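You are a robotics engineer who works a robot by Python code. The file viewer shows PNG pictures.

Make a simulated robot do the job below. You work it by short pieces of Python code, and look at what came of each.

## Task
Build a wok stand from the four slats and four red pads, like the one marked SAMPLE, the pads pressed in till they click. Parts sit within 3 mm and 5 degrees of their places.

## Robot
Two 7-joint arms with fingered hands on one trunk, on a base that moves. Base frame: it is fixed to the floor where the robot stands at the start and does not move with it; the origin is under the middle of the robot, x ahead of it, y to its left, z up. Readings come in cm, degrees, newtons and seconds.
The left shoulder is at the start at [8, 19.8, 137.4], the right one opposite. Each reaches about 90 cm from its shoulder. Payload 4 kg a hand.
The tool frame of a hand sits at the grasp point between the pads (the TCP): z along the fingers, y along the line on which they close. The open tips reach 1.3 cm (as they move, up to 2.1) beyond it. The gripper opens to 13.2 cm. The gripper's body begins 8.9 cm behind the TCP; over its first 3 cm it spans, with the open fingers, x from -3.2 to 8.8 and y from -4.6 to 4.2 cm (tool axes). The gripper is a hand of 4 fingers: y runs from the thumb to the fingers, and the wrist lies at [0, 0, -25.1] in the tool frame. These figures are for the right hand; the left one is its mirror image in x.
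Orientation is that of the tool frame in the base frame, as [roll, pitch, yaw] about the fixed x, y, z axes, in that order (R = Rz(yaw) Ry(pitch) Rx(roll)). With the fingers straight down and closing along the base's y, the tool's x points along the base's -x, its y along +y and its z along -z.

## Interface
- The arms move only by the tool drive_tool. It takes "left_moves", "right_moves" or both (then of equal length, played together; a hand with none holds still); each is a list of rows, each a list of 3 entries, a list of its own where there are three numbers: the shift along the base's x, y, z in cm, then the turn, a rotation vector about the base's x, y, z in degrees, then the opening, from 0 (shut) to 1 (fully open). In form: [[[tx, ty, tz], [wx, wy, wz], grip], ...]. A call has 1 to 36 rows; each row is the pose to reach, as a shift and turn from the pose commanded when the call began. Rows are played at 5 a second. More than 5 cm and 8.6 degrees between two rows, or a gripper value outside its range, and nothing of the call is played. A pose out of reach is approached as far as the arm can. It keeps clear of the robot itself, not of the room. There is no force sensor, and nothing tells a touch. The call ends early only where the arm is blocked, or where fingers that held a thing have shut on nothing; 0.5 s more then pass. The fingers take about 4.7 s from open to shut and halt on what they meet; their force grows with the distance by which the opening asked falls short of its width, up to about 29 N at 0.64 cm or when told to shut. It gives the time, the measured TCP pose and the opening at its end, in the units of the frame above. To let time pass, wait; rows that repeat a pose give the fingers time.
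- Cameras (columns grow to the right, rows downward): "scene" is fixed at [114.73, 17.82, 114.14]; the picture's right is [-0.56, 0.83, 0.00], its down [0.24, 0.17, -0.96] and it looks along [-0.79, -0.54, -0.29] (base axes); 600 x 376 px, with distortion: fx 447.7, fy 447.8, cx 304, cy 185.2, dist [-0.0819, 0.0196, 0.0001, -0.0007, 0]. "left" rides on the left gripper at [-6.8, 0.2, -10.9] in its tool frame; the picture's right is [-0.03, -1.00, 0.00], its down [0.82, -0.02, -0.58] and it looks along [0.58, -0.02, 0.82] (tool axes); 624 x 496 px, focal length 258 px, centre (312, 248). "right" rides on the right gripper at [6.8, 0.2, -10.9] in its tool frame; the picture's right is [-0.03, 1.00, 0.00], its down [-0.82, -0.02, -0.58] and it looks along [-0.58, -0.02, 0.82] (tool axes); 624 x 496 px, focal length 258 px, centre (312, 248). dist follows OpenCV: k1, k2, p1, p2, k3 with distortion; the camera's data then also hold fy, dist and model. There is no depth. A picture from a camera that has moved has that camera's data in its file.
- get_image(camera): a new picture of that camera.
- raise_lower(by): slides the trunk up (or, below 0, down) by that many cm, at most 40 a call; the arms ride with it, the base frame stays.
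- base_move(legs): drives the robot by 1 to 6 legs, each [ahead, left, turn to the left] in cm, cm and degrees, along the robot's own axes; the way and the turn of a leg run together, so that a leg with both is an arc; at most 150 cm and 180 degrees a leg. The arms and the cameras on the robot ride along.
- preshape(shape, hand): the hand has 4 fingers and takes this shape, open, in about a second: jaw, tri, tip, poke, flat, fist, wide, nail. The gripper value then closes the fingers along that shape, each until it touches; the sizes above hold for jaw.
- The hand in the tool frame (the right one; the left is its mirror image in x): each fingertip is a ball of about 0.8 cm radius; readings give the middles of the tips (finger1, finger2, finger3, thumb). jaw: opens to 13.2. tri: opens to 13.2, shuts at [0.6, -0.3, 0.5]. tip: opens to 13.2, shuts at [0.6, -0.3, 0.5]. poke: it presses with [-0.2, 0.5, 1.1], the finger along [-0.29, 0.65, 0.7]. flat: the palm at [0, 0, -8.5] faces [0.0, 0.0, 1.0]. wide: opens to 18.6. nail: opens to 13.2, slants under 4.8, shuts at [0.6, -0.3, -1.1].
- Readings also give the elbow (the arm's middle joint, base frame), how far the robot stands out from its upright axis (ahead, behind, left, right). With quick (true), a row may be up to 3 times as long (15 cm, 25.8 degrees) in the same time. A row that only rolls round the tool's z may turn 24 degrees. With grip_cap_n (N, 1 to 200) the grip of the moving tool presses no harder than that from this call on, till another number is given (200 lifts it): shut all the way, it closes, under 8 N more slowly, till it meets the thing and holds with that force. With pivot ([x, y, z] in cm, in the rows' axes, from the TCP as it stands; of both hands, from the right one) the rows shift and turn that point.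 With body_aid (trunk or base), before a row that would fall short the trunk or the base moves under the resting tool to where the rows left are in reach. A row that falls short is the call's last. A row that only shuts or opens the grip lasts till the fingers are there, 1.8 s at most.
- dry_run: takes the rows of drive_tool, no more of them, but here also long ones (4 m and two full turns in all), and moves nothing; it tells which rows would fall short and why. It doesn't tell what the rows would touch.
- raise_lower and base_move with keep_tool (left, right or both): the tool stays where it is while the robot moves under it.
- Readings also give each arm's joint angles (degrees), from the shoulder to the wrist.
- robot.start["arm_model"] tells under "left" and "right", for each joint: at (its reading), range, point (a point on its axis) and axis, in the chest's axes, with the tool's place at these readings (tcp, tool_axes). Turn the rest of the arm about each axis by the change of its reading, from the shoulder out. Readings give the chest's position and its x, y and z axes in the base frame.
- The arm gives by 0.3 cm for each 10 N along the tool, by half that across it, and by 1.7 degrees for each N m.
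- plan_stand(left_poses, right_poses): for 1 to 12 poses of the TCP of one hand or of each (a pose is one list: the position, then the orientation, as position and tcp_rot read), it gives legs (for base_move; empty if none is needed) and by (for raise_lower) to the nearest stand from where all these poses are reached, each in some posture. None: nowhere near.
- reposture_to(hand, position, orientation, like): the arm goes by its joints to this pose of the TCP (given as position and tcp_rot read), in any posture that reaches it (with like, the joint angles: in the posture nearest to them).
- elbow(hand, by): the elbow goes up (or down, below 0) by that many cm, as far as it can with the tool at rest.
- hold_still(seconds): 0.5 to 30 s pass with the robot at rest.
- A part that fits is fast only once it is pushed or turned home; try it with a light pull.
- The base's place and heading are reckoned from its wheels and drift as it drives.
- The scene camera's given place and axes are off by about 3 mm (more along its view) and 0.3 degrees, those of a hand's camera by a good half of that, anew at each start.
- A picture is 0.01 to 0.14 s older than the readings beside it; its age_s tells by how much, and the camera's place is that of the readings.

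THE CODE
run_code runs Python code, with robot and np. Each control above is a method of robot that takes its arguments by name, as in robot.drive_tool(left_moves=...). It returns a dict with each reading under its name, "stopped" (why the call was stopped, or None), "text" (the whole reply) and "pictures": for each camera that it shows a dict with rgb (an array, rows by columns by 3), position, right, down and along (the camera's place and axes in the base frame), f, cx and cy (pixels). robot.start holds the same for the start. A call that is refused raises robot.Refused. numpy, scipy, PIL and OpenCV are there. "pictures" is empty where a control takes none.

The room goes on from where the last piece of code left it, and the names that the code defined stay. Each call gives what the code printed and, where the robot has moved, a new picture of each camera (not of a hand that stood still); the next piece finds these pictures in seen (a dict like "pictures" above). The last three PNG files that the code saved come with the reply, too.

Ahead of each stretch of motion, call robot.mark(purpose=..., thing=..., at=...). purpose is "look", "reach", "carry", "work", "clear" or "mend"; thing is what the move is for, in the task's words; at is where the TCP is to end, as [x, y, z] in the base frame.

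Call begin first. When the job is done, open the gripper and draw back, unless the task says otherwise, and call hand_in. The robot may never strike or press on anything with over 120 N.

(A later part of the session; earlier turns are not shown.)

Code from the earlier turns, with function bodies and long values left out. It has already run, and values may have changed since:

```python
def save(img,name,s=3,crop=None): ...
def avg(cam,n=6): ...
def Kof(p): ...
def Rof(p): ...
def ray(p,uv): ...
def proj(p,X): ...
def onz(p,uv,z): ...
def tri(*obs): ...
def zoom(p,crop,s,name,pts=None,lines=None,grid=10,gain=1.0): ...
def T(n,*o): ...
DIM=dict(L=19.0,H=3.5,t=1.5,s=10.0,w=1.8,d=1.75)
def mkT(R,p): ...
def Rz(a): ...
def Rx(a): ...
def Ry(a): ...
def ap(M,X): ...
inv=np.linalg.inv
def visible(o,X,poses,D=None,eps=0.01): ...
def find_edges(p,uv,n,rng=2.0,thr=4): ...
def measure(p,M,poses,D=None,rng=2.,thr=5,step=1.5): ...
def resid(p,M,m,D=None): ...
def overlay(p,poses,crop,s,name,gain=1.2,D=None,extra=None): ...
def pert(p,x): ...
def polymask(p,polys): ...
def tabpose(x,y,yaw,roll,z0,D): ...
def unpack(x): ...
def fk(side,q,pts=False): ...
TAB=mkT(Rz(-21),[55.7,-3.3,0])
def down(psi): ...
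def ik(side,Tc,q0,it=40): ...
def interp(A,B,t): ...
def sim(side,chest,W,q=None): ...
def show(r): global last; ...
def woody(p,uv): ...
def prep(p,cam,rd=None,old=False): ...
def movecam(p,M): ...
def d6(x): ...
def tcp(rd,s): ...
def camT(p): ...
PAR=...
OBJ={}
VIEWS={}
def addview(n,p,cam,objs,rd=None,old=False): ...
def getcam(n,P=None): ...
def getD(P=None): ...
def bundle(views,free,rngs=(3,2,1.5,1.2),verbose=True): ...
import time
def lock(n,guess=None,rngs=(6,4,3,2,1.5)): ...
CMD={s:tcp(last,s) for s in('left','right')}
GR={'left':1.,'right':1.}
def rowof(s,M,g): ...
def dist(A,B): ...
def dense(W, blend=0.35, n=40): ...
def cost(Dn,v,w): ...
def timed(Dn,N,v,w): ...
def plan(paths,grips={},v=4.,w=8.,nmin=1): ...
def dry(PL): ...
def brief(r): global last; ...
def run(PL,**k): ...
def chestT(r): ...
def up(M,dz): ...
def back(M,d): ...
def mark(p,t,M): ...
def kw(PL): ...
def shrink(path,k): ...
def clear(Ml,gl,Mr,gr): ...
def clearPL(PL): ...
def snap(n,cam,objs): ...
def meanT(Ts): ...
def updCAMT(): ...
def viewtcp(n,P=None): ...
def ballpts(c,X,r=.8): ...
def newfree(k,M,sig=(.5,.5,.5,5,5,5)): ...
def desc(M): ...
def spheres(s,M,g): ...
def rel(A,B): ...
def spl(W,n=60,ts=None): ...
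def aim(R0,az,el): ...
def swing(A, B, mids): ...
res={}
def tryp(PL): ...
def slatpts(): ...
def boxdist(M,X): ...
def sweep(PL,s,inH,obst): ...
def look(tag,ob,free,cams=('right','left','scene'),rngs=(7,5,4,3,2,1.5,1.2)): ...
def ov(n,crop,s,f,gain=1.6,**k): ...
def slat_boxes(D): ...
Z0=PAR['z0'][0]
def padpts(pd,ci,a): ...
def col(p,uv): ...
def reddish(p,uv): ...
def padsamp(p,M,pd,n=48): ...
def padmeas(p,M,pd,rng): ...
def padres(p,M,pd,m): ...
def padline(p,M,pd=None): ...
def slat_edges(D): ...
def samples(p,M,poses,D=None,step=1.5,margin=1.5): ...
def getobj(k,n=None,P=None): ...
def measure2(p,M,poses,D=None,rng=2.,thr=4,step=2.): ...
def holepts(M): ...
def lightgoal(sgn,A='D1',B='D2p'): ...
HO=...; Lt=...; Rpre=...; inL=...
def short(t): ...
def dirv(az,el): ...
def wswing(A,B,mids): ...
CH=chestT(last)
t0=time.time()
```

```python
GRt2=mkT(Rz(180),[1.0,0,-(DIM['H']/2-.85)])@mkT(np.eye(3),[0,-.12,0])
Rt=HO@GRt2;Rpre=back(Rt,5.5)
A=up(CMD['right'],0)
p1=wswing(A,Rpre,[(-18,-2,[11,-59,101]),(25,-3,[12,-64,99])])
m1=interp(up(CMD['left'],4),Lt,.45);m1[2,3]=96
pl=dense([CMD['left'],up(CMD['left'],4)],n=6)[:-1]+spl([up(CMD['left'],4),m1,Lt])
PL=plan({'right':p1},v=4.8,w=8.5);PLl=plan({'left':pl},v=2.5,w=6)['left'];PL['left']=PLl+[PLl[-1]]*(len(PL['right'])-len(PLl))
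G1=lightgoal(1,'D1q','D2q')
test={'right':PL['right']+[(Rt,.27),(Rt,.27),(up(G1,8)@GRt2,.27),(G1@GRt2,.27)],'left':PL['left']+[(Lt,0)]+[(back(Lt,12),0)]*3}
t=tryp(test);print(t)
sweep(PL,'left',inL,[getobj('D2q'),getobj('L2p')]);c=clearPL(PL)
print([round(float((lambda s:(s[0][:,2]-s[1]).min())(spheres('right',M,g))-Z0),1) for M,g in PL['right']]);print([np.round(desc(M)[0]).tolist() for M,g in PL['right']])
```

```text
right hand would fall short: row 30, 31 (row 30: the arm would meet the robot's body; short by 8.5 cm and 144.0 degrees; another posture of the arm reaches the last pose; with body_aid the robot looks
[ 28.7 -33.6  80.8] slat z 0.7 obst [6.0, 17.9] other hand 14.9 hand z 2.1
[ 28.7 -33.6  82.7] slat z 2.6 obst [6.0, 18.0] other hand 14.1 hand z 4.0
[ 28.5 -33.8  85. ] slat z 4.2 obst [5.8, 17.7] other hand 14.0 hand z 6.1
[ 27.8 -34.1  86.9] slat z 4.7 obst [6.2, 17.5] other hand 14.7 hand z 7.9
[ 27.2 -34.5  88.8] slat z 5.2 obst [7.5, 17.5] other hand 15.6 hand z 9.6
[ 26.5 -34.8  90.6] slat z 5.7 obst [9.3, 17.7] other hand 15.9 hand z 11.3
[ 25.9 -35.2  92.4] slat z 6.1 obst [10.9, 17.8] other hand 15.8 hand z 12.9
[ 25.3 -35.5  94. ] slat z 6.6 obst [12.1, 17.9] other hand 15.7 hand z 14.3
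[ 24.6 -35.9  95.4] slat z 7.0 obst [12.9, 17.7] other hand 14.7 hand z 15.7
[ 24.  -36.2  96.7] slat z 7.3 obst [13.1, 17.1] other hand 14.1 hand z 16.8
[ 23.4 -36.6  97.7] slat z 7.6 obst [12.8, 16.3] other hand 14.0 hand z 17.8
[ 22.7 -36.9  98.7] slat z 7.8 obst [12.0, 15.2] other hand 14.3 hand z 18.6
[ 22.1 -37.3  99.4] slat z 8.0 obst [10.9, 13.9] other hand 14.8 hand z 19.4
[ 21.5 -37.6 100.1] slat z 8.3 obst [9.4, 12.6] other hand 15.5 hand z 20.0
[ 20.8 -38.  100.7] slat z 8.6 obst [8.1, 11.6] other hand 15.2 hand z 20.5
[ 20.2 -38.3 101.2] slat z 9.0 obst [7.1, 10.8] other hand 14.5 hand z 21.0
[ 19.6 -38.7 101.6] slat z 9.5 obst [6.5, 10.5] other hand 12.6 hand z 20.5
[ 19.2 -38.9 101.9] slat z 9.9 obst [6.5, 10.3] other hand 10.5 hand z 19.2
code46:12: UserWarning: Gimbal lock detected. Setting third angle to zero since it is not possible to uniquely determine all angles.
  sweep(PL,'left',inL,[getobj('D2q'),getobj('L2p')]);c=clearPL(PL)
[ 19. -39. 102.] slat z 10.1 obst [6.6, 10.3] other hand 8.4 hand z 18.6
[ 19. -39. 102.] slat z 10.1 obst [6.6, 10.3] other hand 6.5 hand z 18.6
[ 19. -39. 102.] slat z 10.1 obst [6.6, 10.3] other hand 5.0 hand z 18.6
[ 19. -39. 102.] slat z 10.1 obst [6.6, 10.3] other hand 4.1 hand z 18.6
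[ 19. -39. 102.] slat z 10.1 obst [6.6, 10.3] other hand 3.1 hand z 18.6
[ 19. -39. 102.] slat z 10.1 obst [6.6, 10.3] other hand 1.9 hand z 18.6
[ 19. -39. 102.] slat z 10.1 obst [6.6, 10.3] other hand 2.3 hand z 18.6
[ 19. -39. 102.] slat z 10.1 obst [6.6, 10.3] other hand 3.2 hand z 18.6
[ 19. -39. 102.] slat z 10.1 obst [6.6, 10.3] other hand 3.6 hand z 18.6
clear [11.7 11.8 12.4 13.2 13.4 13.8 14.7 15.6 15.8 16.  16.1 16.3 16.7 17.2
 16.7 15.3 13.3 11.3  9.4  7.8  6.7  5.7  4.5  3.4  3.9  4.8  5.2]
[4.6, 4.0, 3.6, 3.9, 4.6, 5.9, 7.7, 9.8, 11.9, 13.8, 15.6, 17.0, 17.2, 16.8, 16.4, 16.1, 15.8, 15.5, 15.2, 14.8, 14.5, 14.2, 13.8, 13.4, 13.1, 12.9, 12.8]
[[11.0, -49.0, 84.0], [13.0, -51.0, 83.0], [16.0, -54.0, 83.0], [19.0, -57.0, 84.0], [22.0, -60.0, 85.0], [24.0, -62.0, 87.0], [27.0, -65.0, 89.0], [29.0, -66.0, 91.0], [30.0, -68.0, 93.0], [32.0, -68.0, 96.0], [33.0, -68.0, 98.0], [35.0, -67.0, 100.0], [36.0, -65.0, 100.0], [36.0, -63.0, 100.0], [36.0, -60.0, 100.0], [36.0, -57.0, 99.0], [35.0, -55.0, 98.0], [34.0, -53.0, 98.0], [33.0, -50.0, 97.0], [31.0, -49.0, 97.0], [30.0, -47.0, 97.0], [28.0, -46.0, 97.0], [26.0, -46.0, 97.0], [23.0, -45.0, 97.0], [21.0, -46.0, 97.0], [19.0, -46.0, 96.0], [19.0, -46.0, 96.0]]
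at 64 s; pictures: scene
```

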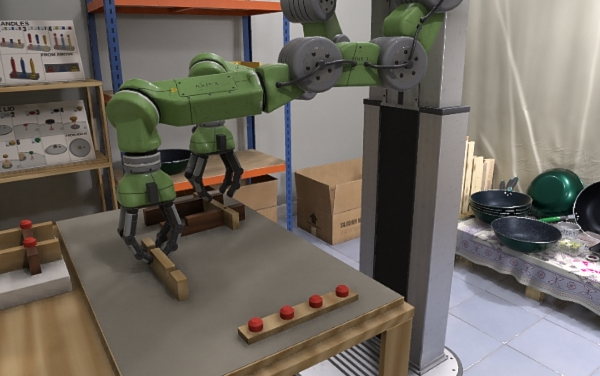

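```python
import warnings;warnings.filterwarnings('ignore')
p1=wswing(CMD['right'],Rpre,[(-18,-2,[11,-59,102]),(25,-3,[12,-64,99])])
ts=np.linspace(0,1,len(p1))
p1=[TAB@mkT(np.eye(3),[0,-3*np.sin(np.pi*np.clip((t-.55)/.45,0,1)),3.5*np.sin(np.pi*np.clip(t/.4,0,1))])@inv(TAB)@M for t,M in zip(ts,p1)]
PL=plan({'right':p1},v=4.8,w=8.5);PL['left']=PLl+[PLl[-1]]*(len(PL['right'])-len(PLl))
G1=lightgoal(1,'D1q','D2q')@mkT(Rz(180),[0,0,0])
test={'right':PL['right']+[(Rt,.27),(Rt,.27)]+[(interp(Rt,up(G1,8)@GRt2,k),.27) for k in(.25,.5,.75,1)]+[(G1@GRt2,.27)],'left':PL['left']+[(Lt,0)]+[(back(Lt,12),0)]*6}
t=tryp(test);print(t)
c=clearPL(PL)
cs_=[float((boxdist(L[0]@inL,spheres('right',*R)[0])-spheres('right',*R)[1]).min()) for L,R in zip(PL['left'],PL['right'])];print(np.round(cs_,1))
hz=[round(float((lambda s:(s[0][:,2]-s[1]).min())(spheres('right',M,g))-Z0),1) for M,g in PL['right']];print(hz)
if t=='every row is in reach' and c>3 and min(cs_)>3 and min(hz)>5:
    mark('carry','the second light slat, to the other hand',Lt);r=run(PL)
    newfree('L1b',HO)
    look('22',['D1q','D2q','L1b','L2p'],['L1b'])
    print(rel(HO,getobj('L1b')),rel(CMD['left'],getobj('L1b')),rel(CMD['right'],getobj('L1b')))
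    ov('R22',(100,0,524,400),2.5,'a.png',1.2);ov('L22',(100,0,524,400),2.5,'b.png',1.2);ov('S22',(130,90,290,250),7,'c.png',1.2)
```

```text
every row is in reach
clear [11.5 11.2 11.8 12.7 13.8 14.4 14.8 15.7 16.7 16.6 16.3 16.4 16.7 17.1
 17.  16.1 14.8 13.2 11.7 10.4  9.4  8.2  6.3  4.9  4.7  5.   5.2]
[15.  14.5 14.5 15.2 16.5 17.2 17.2 17.  16.2 14.9 14.2 14.3 14.8 15.4
 15.4 15.3 13.9 12.2 10.5  8.9  7.7  6.5  4.9  3.4  3.1  3.4  3.6]
[5.1, 5.3, 6.1, 7.2, 8.6, 10.2, 12.1, 14.0, 15.5, 16.5, 17.1, 18.0, 18.1, 17.4, 16.9, 16.4, 15.9, 15.4, 15.0, 14.6, 14.3, 13.9, 13.6, 13.3, 13.1, 12.9, 12.8]
t 70.4 stopped None chest z 126.21
left tab [ 19.06 -39.06 102.21] err [ 0.04 -0.08  0.21] [-0.1  -0.01  0.1 ] open 1.07 q [8.5, -11.1, 83.8, 13.0, 131.5, -121.9, 37.5] tips [[-1.85, 1.24, 0.48], [1.89, 1.34, 0.54], [1.83, -1.3, 0.5], [-1.81, -1.22, 0.51]]
right tab [ 18.74 -46.37  96.13] err [-0.12 -0.03  0.08] [-0.03  0.32 -0.15] open 3.61 q [14.9, -3.8, 70.9, 11.4, 134.9, -132.4, 36.8] tips [[1.83, 2.57, 0.53], [-1.79, 2.65, 0.53], [-1.8, -2.57, 0.48], [1.84, -2.59, 0.55]]
L1b [-0.122, -0.135, -0.003, 0.569, 0.281, -0.166] +- [0.01 0.01 0.01 0.12 0.06 0.03]
vR22 [0.003, -0.009, 0.04, -0.004, -0.059, 0.072] +- [0.02 0.02 0.01 0.04 0.04 0.03]
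vL22 [-0.074, -0.021, -0.064, -0.086, -0.019, -0.039] +- [0.01 0.02 0.01 0.03 0.03 0.03]
n 1762 med 0.09962027366490218
([-0.122, -0.135, -0.003], [0.57, 0.28, -0.16]) ([4.992, -0.093, 0.786], [-179.94, -0.66, -0.17]) ([1.034, 0.432, 6.359], [0.3, 0.16, 179.49])
at 70 s; pictures: scene, right, left, a.png, b.png, c.png
```

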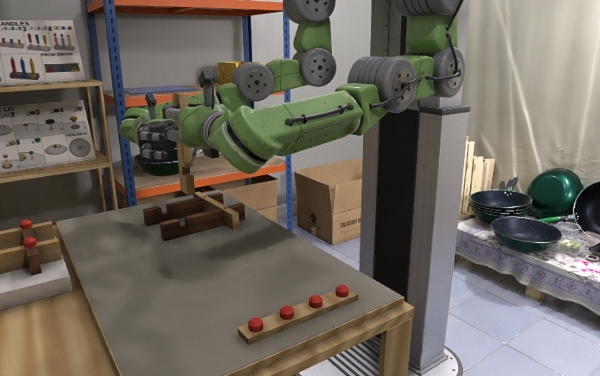

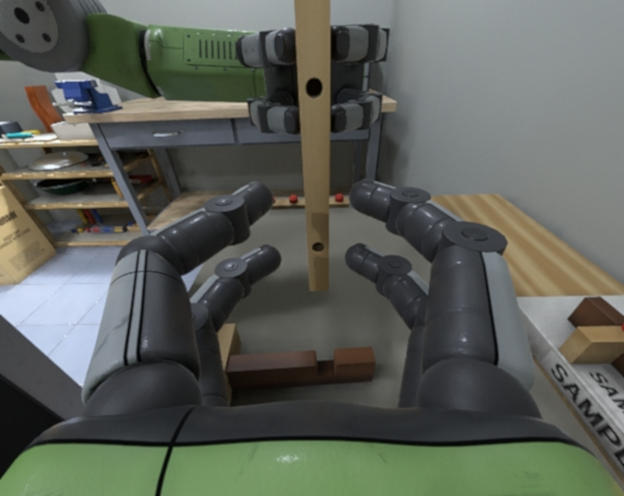

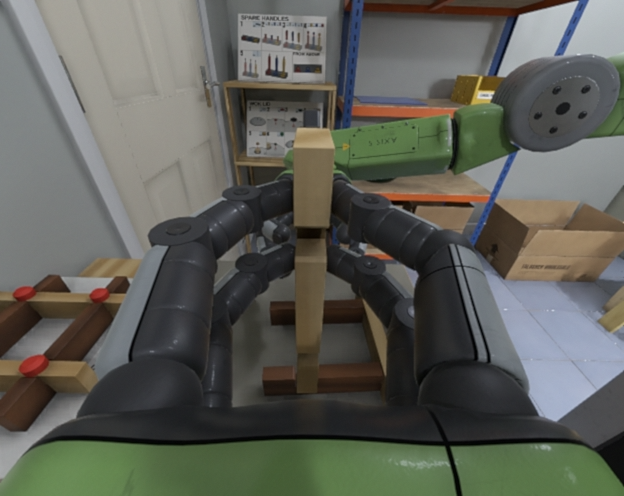

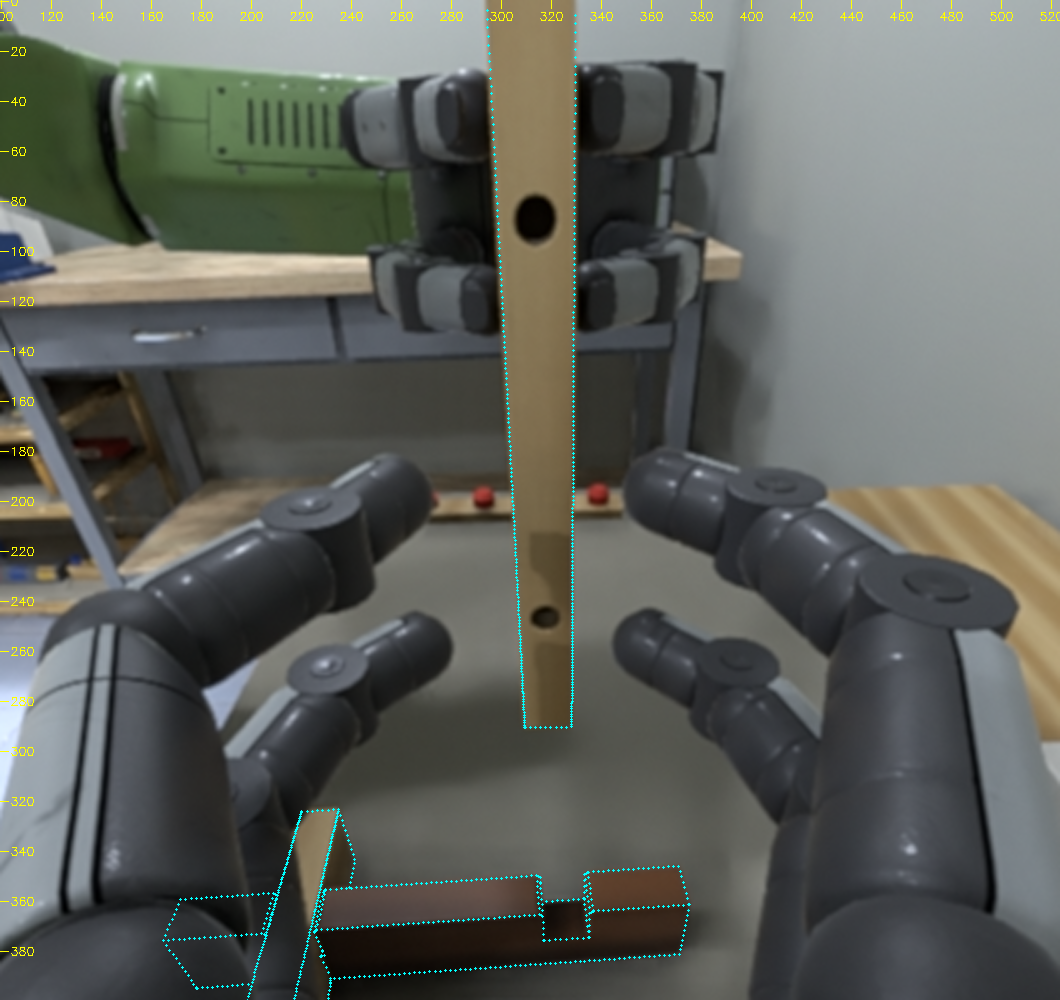

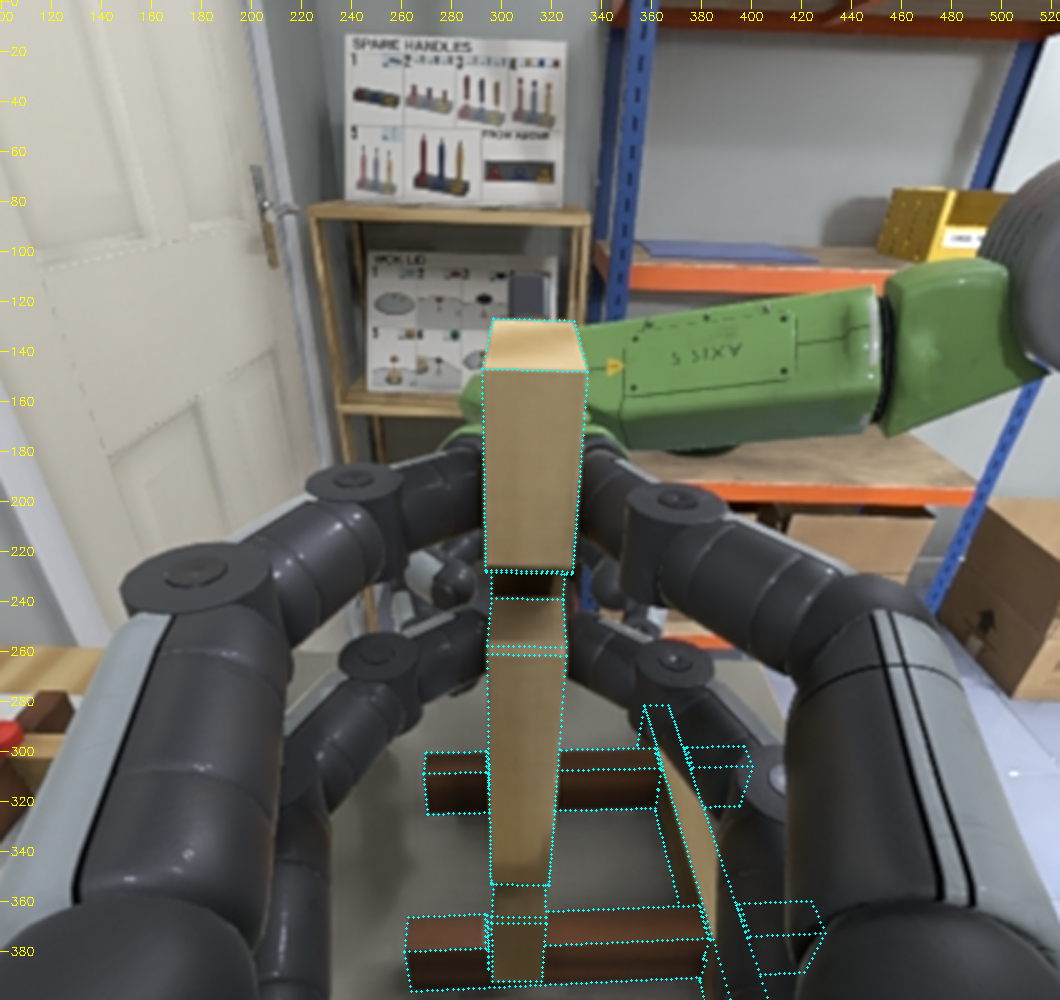

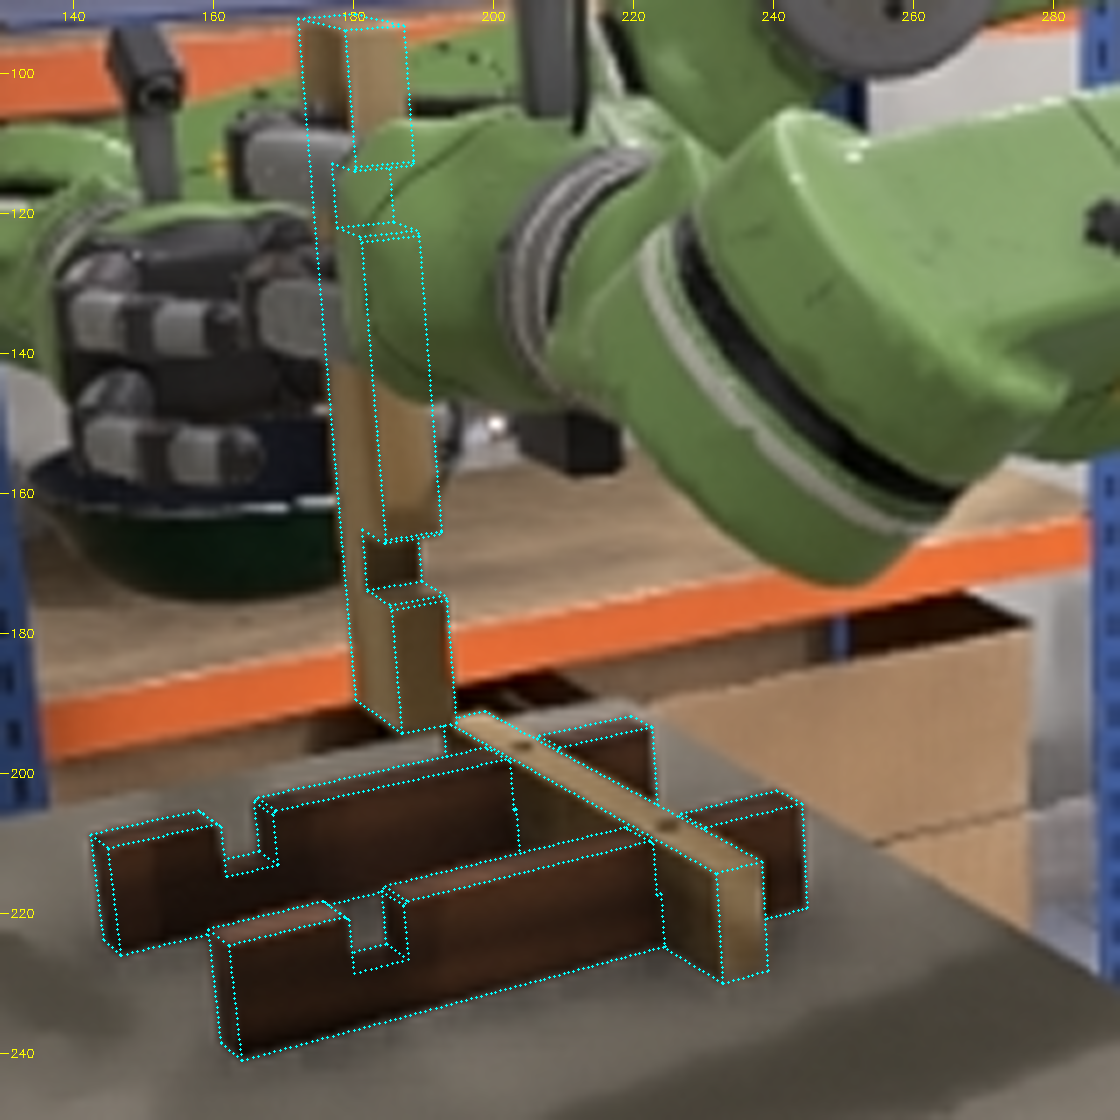

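```python
Rt=getobj('L1b')@GRt2
PL=plan({'right':[Rt]},{'right':.22},v=2.);PL['right']+=[(Rt,0.)]
clearPL(PL);t=tryp(PL);print(t)
if t=='every row is in reach':
    mark('reach','the light slat in the left hand',Rt);r=run(PL,grip_cap_n=20)
    newfree('L1c',getobj('L1b'))
    look('23',['D1q','D2q','L1c','L2p'],['L1c'])
    print(rel(CMD['left'],getobj('L1c')),rel(CMD['right'],getobj('L1c')))
```

```text
clear [4.5 3.3 1.9 1.3 1.1 0.8]
every row is in reach
t 73.1 stopped None chest z 126.21
left tab [ 19.09 -39.05 102.22] err [-0.02  0.04  0.1 ] [-0.13 -0.04  0.06] open 1.07 q [8.4, -11.0, 83.7, 13.0, 131.5, -121.9, 37.4] tips [[-1.85, 1.24, 0.48], [1.89, 1.34, 0.54], [1.83, -1.3, 0.5], [-1.81, -1.22, 0.51]]
right tab [ 18.92 -40.82  96.11] err [-0.01 -0.01 -0.03] [ 0.21 -0.36  0.52] open 1.13 q [8.0, -6.6, 71.0, 15.1, 129.9, -121.5, 30.9] tips [[1.78, 1.44, 0.41], [-1.84, 1.45, 0.38], [-1.75, -1.21, 0.42], [1.86, -1.24, 0.5]]
L1c [0.043, -0.068, -0.072, -0.139, 0.161, -0.496] +- [0.01 0.01 0.01 0.14 0.06 0.03]
vR23 [0.088, -0.01, -0.028, -0.089, -0.0, 0.119] +- [0.01 0.02 0.01 0.05 0.05 0.05]
vL23 [-0.049, -0.016, -0.017, -0.153, -0.003, -0.001] +- [0.01 0.02 0.02 0.03 0.03 0.04]
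n 1483 med 0.11911731903157337
([5.004, -0.05, 0.843], [179.92, -0.82, 0.21]) ([1.002, 0.233, 0.858], [0.16, 0.41, 179.68])
at 73 s; pictures: scene, right, left
```

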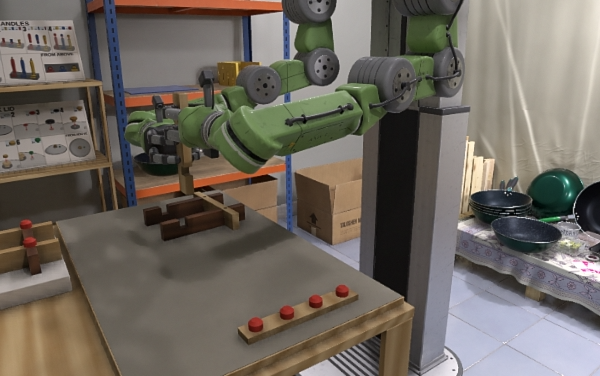

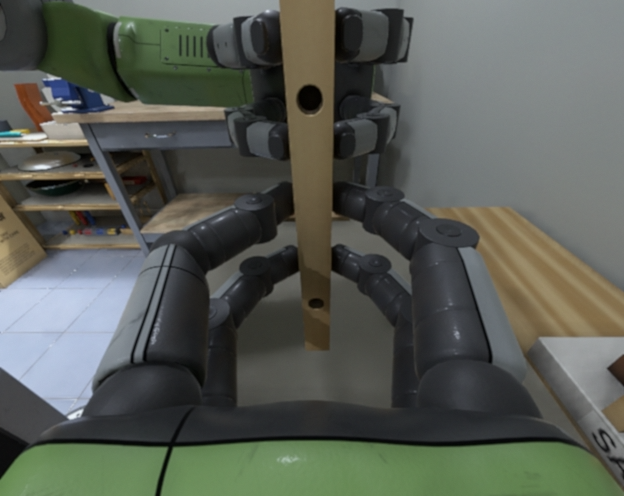

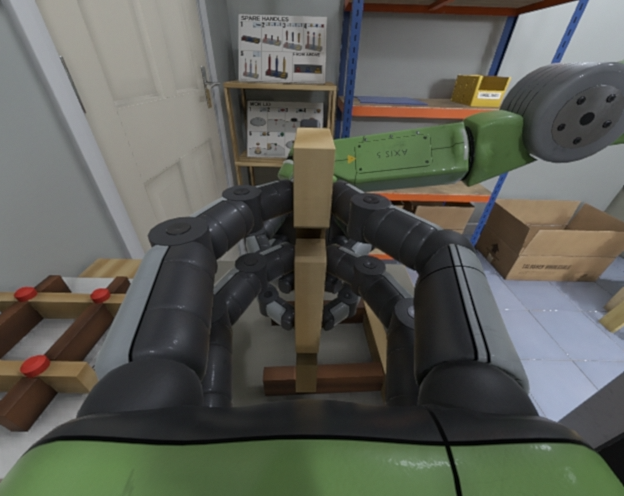

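```python
C=CMD['left'];Lmid=TAB@mkT(Rx(-45)@down(0),[24.5,-29.5,89])
inR=inv(CMD['right'])@getobj('L1c')
GR['left']=.25
PLl=[(C,.15),(C,.25)]+plan({'left':[back(C,6),Lmid]},{'left':.3},v=3.5,w=8.4)['left']
m1=interp(CMD['right'],up(G1,6.5)@inv(inR),.5);m1[2,3]=93.5
pr=spl([CMD['right'],m1,up(G1,6.5)@inv(inR)]);pr+=dense([pr[-1],up(G1,4.1)@inv(inR)],n=8)[1:]
PLr=[(CMD['right'],0.)]*5+plan({'right':pr},v=2,w=8)['right']
N=max(len(PLl),len(PLr));PL={'left':PLl+[PLl[-1]]*(N-len(PLl)),'right':PLr+[PLr[-1]]*(N-len(PLr))}
sweep(PL,'right',inR,[getobj('D1q'),getobj('D2q')]);c=clearPL(PL);t=tryp(PL);print(t)
cs_=[float((boxdist(R[0]@inR,spheres('left',*L)[0])-spheres('left',*L)[1]).min()) for L,R in zip(PL['left'],PL['right'])]
if t=='every row is in reach' and min(cs_[5:])>2:
    mark('carry','the second light slat',G1@inv(inR));r=run(PL)
    newfree('L1e',tcp(last,'right')@inR)
    look('24',['D1q','D2q','L1e','L2p'],['L1e'])
    print('to goal',rel(G1,getobj('L1e')),'in hand',rel(CMD['right'],getobj('L1e')))
    ov('R24',(0,0,624,400),2.5,'a.png',1.4);ov('L24',(150,0,400,250),5,'b.png',1.4)
```

```text
[ 18.9 -40.8  96.1] slat z 10.2 obst [12.8, 6.7] other hand 0.1 hand z 12.9
[ 18.9 -40.8  96.1] slat z 10.2 obst [12.8, 6.7] other hand 0.7 hand z 12.9
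[ 18.9 -40.8  96.1] slat z 10.2 obst [12.8, 6.7] other hand 0.7 hand z 12.9
[ 18.9 -40.8  96.1] slat z 10.2 obst [12.8, 6.7] other hand 1.9 hand z 12.9
[ 18.9 -40.8  96.1] slat z 10.2 obst [12.8, 6.7] other hand 3.9 hand z 12.9
[ 18.9 -41.   96. ] slat z 10.0 obst [12.3, 6.6] other hand 4.2 hand z 13.9
[ 18.9 -41.6  95.8] slat z 9.6 obst [11.1, 6.5] other hand 4.3 hand z 15.7
[ 19.  -42.4  95.5] slat z 9.2 obst [9.7, 5.7] other hand 4.3 hand z 15.4
[ 19.1 -43.1  95.1] slat z 8.9 obst [8.7, 5.3] other hand 4.4 hand z 15.0
[ 19.1 -43.9  94.7] slat z 8.7 obst [7.9, 5.3] other hand 4.4 hand z 14.6
[ 19.2 -44.6  94.1] slat z 8.4 obst [6.8, 6.0] other hand 4.2 hand z 14.1
[ 19.2 -45.4  93.3] slat z 8.2 obst [5.5, 7.1] other hand 3.9 hand z 13.4
[ 19.3 -46.2  92.4] slat z 7.9 obst [4.5, 7.6] other hand 3.8 hand z 12.6
[ 19.3 -46.9  91.3] slat z 7.6 obst [4.0, 7.6] other hand 4.0 hand z 11.7
[ 19.4 -47.7  90. ] slat z 7.2 obst [3.7, 7.0] other hand 4.7 hand z 10.7
[ 19.4 -48.4  88.7] slat z 6.9 obst [3.8, 5.8] other hand 5.8 hand z 9.6
[ 19.5 -49.2  87.4] slat z 6.6 obst [3.4, 4.2] other hand 6.7 hand z 8.5
[ 19.5 -49.6  85.8] slat z 5.8 obst [2.2, 2.2] other hand 7.8 hand z 7.1
[ 19.5 -49.6  84.6] slat z 4.6 obst [1.0, 1.0] other hand 8.4 hand z 5.9
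[ 19.5 -49.6  84.1] slat z 4.1 obst [0.5, 0.5] other hand 8.7 hand z 5.4
clear [ 0.9  1.2  1.6  3.6  5.4  6.1  7.   7.4  7.8  8.3  9.   9.7 10.5 11.4
 12.3 11.7 10.2  9.2  8.9  8.8]
every row is in reach
t 78.6 stopped None chest z 126.21
left tab [ 24.4  -29.36  89.07] err [-0.04  0.17  0.07] [0.45 0.04 0.1 ] open 3.97 q [10.0, 11.7, 43.7, 48.7, 97.7, -136.4, -35.5] tips [[-1.8, 2.72, 0.44], [1.78, 2.83, 0.54], [1.78, -2.88, 0.42], [-1.81, -2.84, 0.51]]
right tab [ 19.64 -49.72  84.01] err [ 0.08 -0.11 -0.12] [-0.13  0.3   0.47] open 1.07 q [-12.9, -7.9, 79.1, 29.0, 44.0, -125.0, 53.7] tips [[1.78, 1.44, 0.41], [-1.84, 1.45, 0.38], [-1.75, -1.21, 0.42], [1.86, -1.24, 0.5]]
L1e [-0.211, 0.133, -0.053, -0.329, 0.461, 0.69] +- [0.01 0.01 0.01 0.2  0.05 0.03]
vR24 [0.004, -0.162, -0.071, -0.03, -0.06, 0.048] +- [0.01 0.01 0.01 0.04 0.03 0.02]
vL24 [-0.066, -0.087, -0.092, 0.157, -0.013, 0.097] +- [0.02 0.02 0.02 0.04 0.03 0.03]
n 1867 med 0.11899507083808138
to goal ([-0.127, 0.039, -4.03], [-0.57, 0.68, 0.22]) in hand ([0.995, 0.208, 0.845], [-0.27, 0.86, -179.69])
at 79 s; pictures: scene, right, left, a.png, b.png
```

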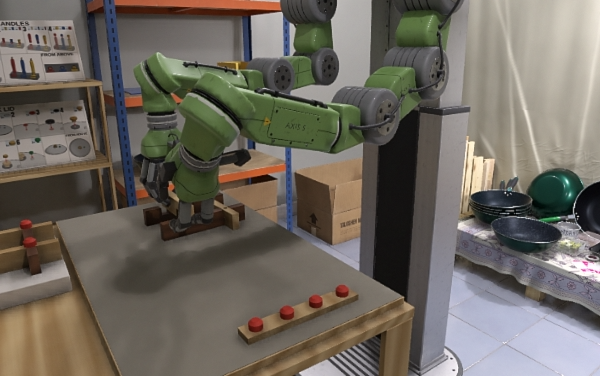

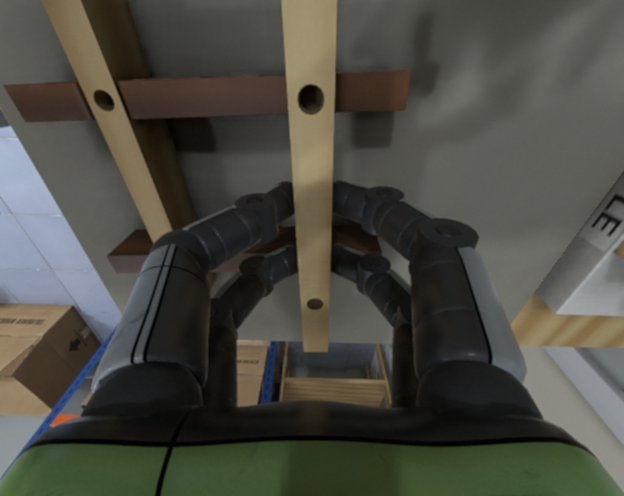

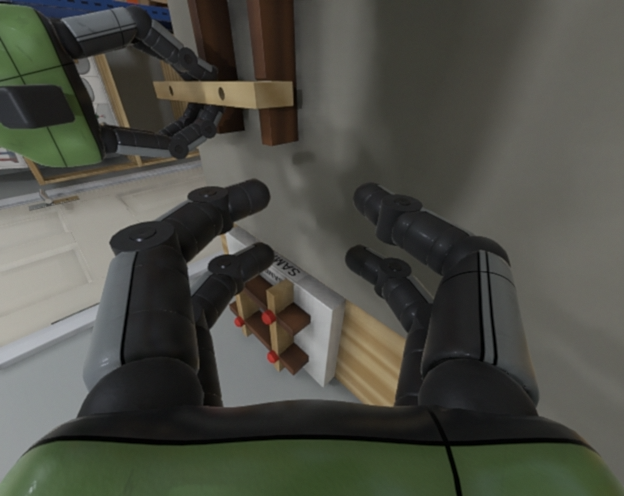

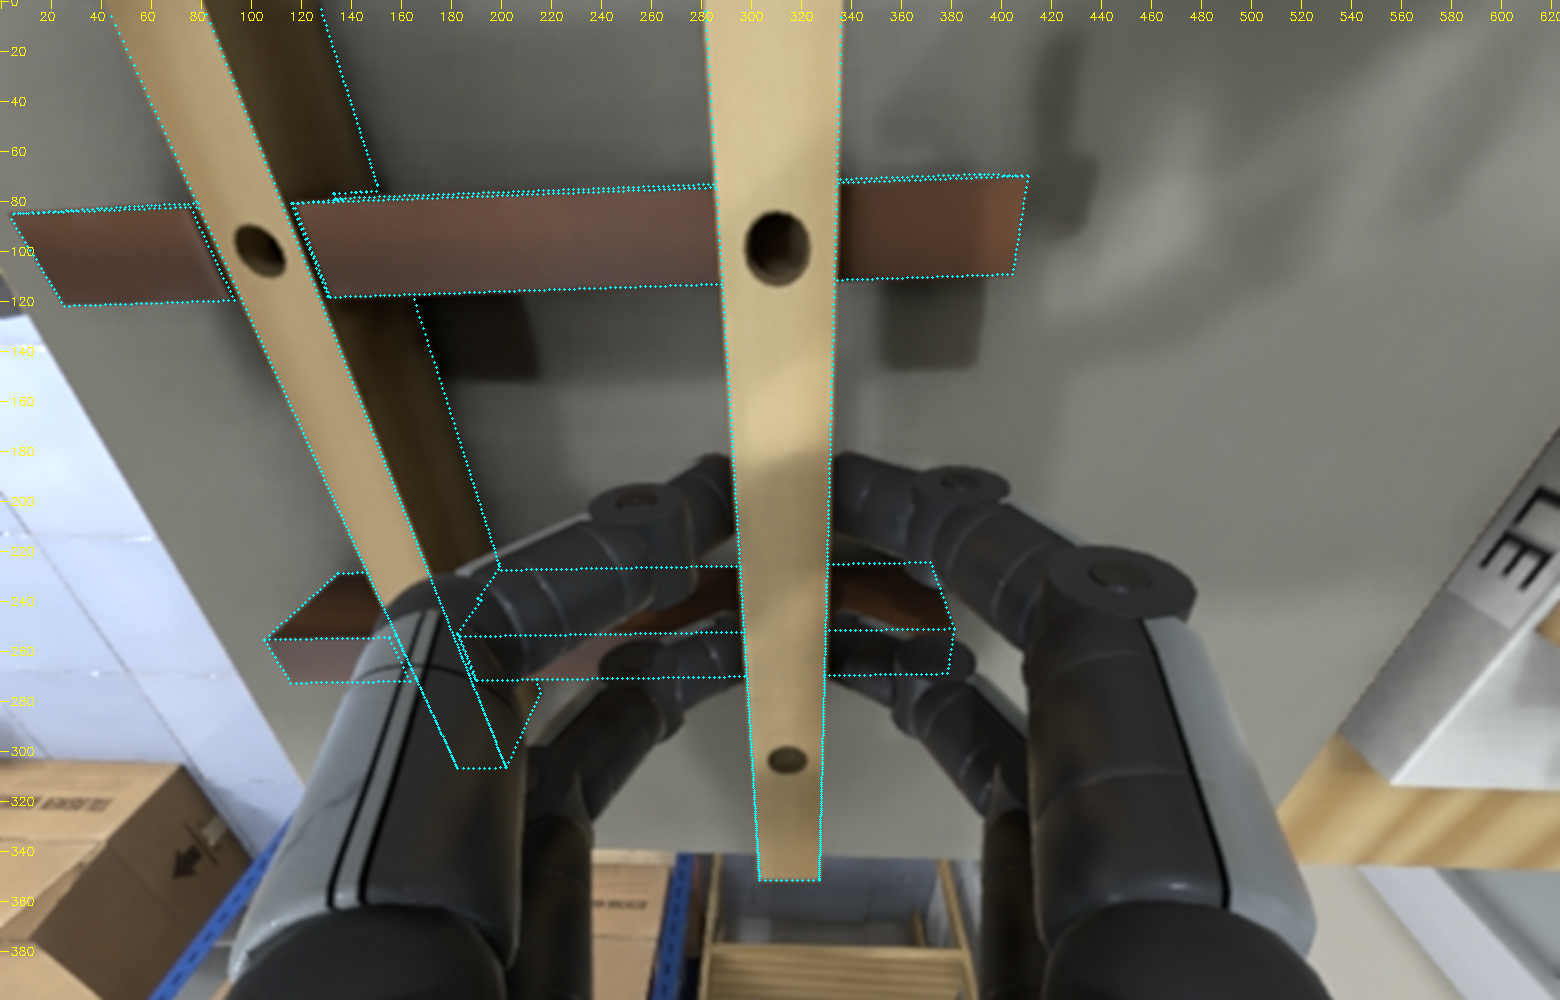

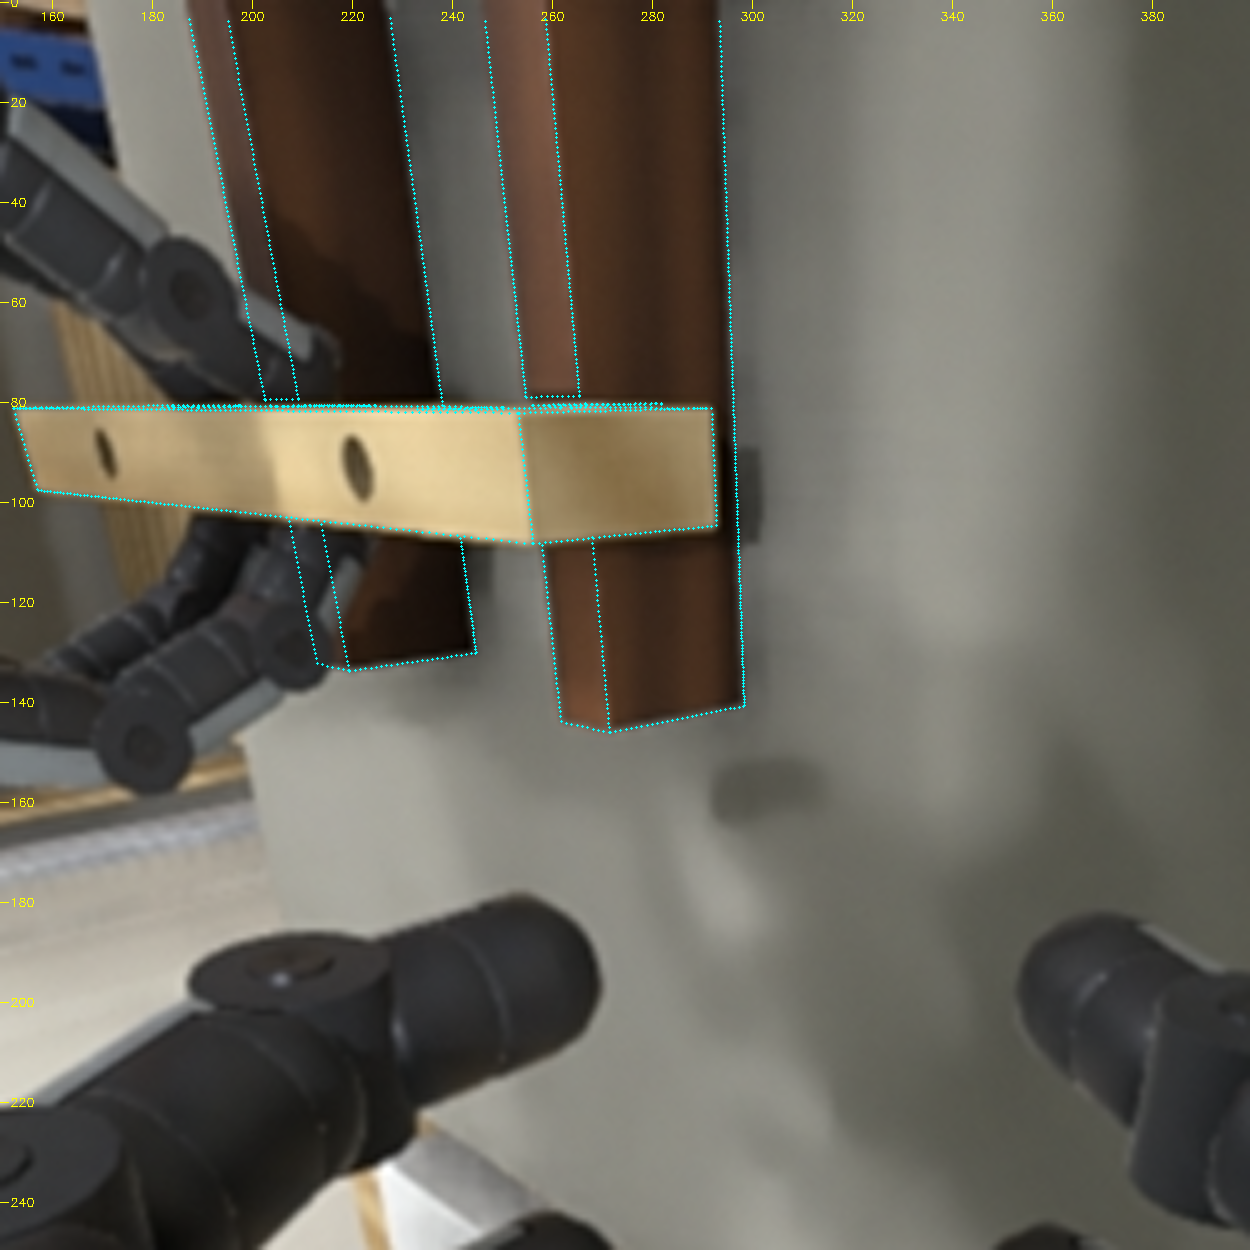

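```python
vs=[n for n in VIEWS if n[1:].isdigit() and int(n[1:])>=20]
bundle(vs,['D1q','D2q','L2p','L1e'],rngs=(1.5,1.2),verbose=False)
print(rel(getobj('D1q'),getobj('D2q')))
G1=lightgoal(1,'D1q','D2q')@mkT(Rz(180),[0,0,0]);CMD['right']=viewtcp('R24')
print('to goal',rel(G1,getobj('L1e')))
inR=inv(CMD['right'])@getobj('L1e')
PL={'right':[(up(G1,d)@inv(inR),0.) for d in(3.85,3.5,3.0,2.5,2.15)]}
t=tryp(PL);print(t)
if t=='every row is in reach':
    r=run(PL)
    newfree('L1f',CMD['right']@inR)
    look('25',['D1q','D2q','L1f','L2p'],['L1f'],rngs=(4,3,2,1.5,1.2))
    print('to goal',rel(G1,getobj('L1f')),'in hand',rel(CMD['right'],getobj('L1f')))
    ov('R25',(200,30,460,360),4,'a.png',1.4)
```

```text
([0.016, 9.984, 0.0], [0.0, 0.0, 0.2])
to goal ([-0.131, 0.038, -4.032], [-0.71, 0.67, 0.33])
every row is in reach
t 80.0 stopped None chest z 126.12
left tab [ 24.41 -29.35  89.07] err [0.07 0.03 0.11] [-0.09  0.06  0.12] open 3.97 q [10.0, 11.7, 43.7, 48.7, 97.7, -136.4, -35.5] tips [[-1.8, 2.72, 0.44], [1.78, 2.83, 0.54], [1.78, -2.88, 0.42], [-1.81, -2.84, 0.51]]
right tab [ 19.61 -49.67  82.24] err [ 0.02 -0.03  0.09] [ 0.1   0.18 -0.2 ] open 1.07 q [-12.4, -8.6, 76.6, 30.5, 42.4, -121.2, 51.0] tips [[1.78, 1.44, 0.41], [-1.84, 1.45, 0.38], [-1.75, -1.21, 0.42], [1.86, -1.24, 0.5]]
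L1f [-0.005, -0.027, -0.075, -0.048, -0.112, 0.287] +- [0.   0.01 0.01 0.17 0.05 0.03]
vR25 [-0.026, -0.06, -0.069, -0.192, 0.1, 0.049] +- [0.01 0.01 0.   0.03 0.03 0.02]
vL25 [-0.054, -0.072, -0.116, 0.133, -0.01, 0.068] +- [0.02 0.02 0.02 0.04 0.04 0.03]
n 2177 med 0.10902488533513445
to goal ([-0.005, -0.027, -2.225], [-0.05, -0.11, 0.29]) in hand ([1.003, 0.198, 0.832], [-0.48, 0.64, -179.67])
at 80 s; pictures: scene, right, a.png
```

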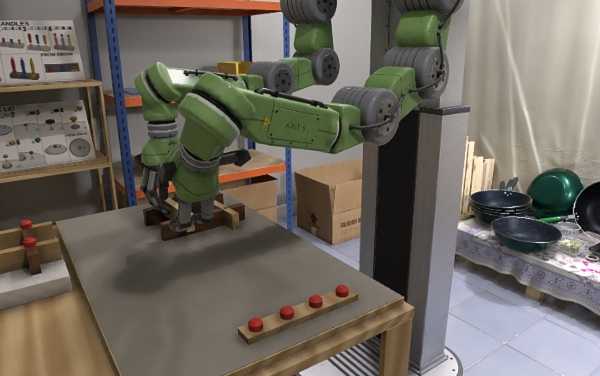

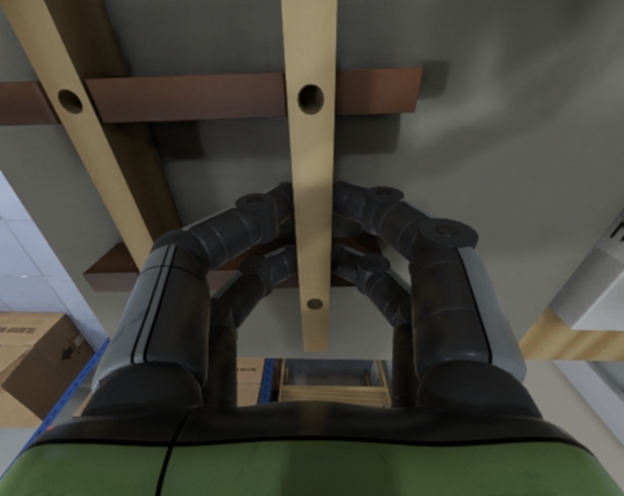

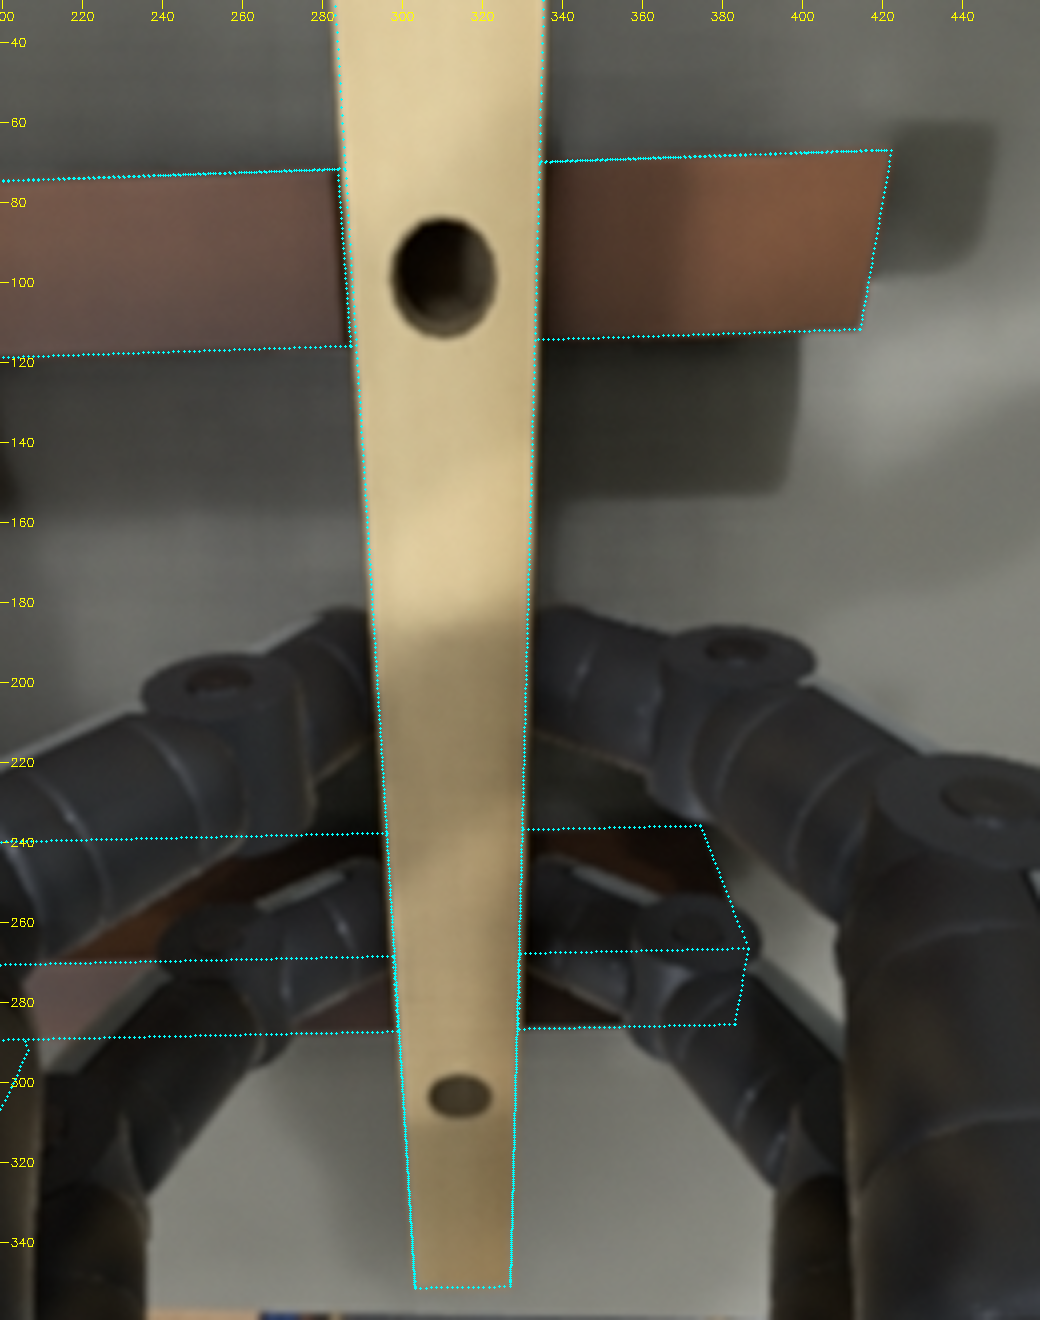

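```python
inR=inv(CMD['right'])@getobj('L1f')
PL={'right':[(up(G1,d)@inv(inR),0.) for d in(1.9,1.6,1.25,.85,.45,.1,-.2)]}
mark('work','press the second light slat into the notches',G1@inv(inR))
r=run(PL)
newfree('L1g',G1)
for a,b in(('D1q','D1r'),('D2q','D2r'),('L2p','L2r')): PAR[b]=PAR[a].copy();OBJ[b]=OBJ[a]
look('26',['D1r','D2r','L1g','L2r'],['L1g','D1r','D2r','L2r'],rngs=(5,4,3,2,1.5,1.2))
print('to goal',rel(G1,getobj('L1g')),'in hand',rel(CMD['right'],getobj('L1g')),rel(getobj('D1q'),getobj('D1r')),rel(getobj('D1r'),getobj('D2r')))
zoom(VIEWS['L26'][0],(150,0,400,200),5,'b.png',gain=1.5)
```

```text
t 81.7 stopped None chest z 126.19
left tab [ 24.35 -29.34  89.1 ] err [0.   0.03 0.13] [-0.1  -0.06  0.08] open 3.97 q [10.0, 11.8, 43.7, 48.6, 97.7, -136.4, -35.5] tips [[-1.8, 2.72, 0.44], [1.78, 2.83, 0.54], [1.78, -2.88, 0.42], [-1.81, -2.84, 0.51]]
right tab [ 19.62 -49.8   80.19] err [-0.02 -0.14  0.39] [-0.2  -0.16  0.28] open 1.07 q [-12.6, -8.3, 73.1, 31.3, 39.7, -117.0, 48.3] tips [[1.78, 1.44, 0.41], [-1.84, 1.45, 0.38], [-1.75, -1.21, 0.42], [1.86, -1.24, 0.5]]
L1g [0.034, 0.014, 0.004, -0.307, 0.12, -0.143] +- [0.02 0.01 0.01 0.12 0.06 0.04]
D1r [50.469, -59.05, -17.618] +- [0.02 0.02 0.06]
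D2r [53.485, -49.565, -17.677] +- [0.01 0.01 0.04]
L2r [47.18, -52.774, 72.279] +- [0.01 0.02 0.07]
vR26 [-0.002, -0.131, -0.054, -0.042, -0.007, 0.095] +- [0.01 0.01 0.01 0.04 0.04 0.04]
vL26 [-0.087, -0.079, -0.054, 0.085, -0.03, 0.041] +- [0.02 0.02 0.02 0.04 0.04 0.04]
n 2060 med 0.12758118223704415
to goal ([0.034, 0.014, 0.004], [-0.31, 0.12, -0.14]) in hand ([1.0, 0.195, 0.82], [-1.12, 0.65, -179.63]) ([0.066, -0.02, 0.0], [0.0, 0.0, 0.21]) ([0.004, 9.953, 0.0], [0.0, 0.0, -0.06])
at 82 s; pictures: scene, right, b.png
```

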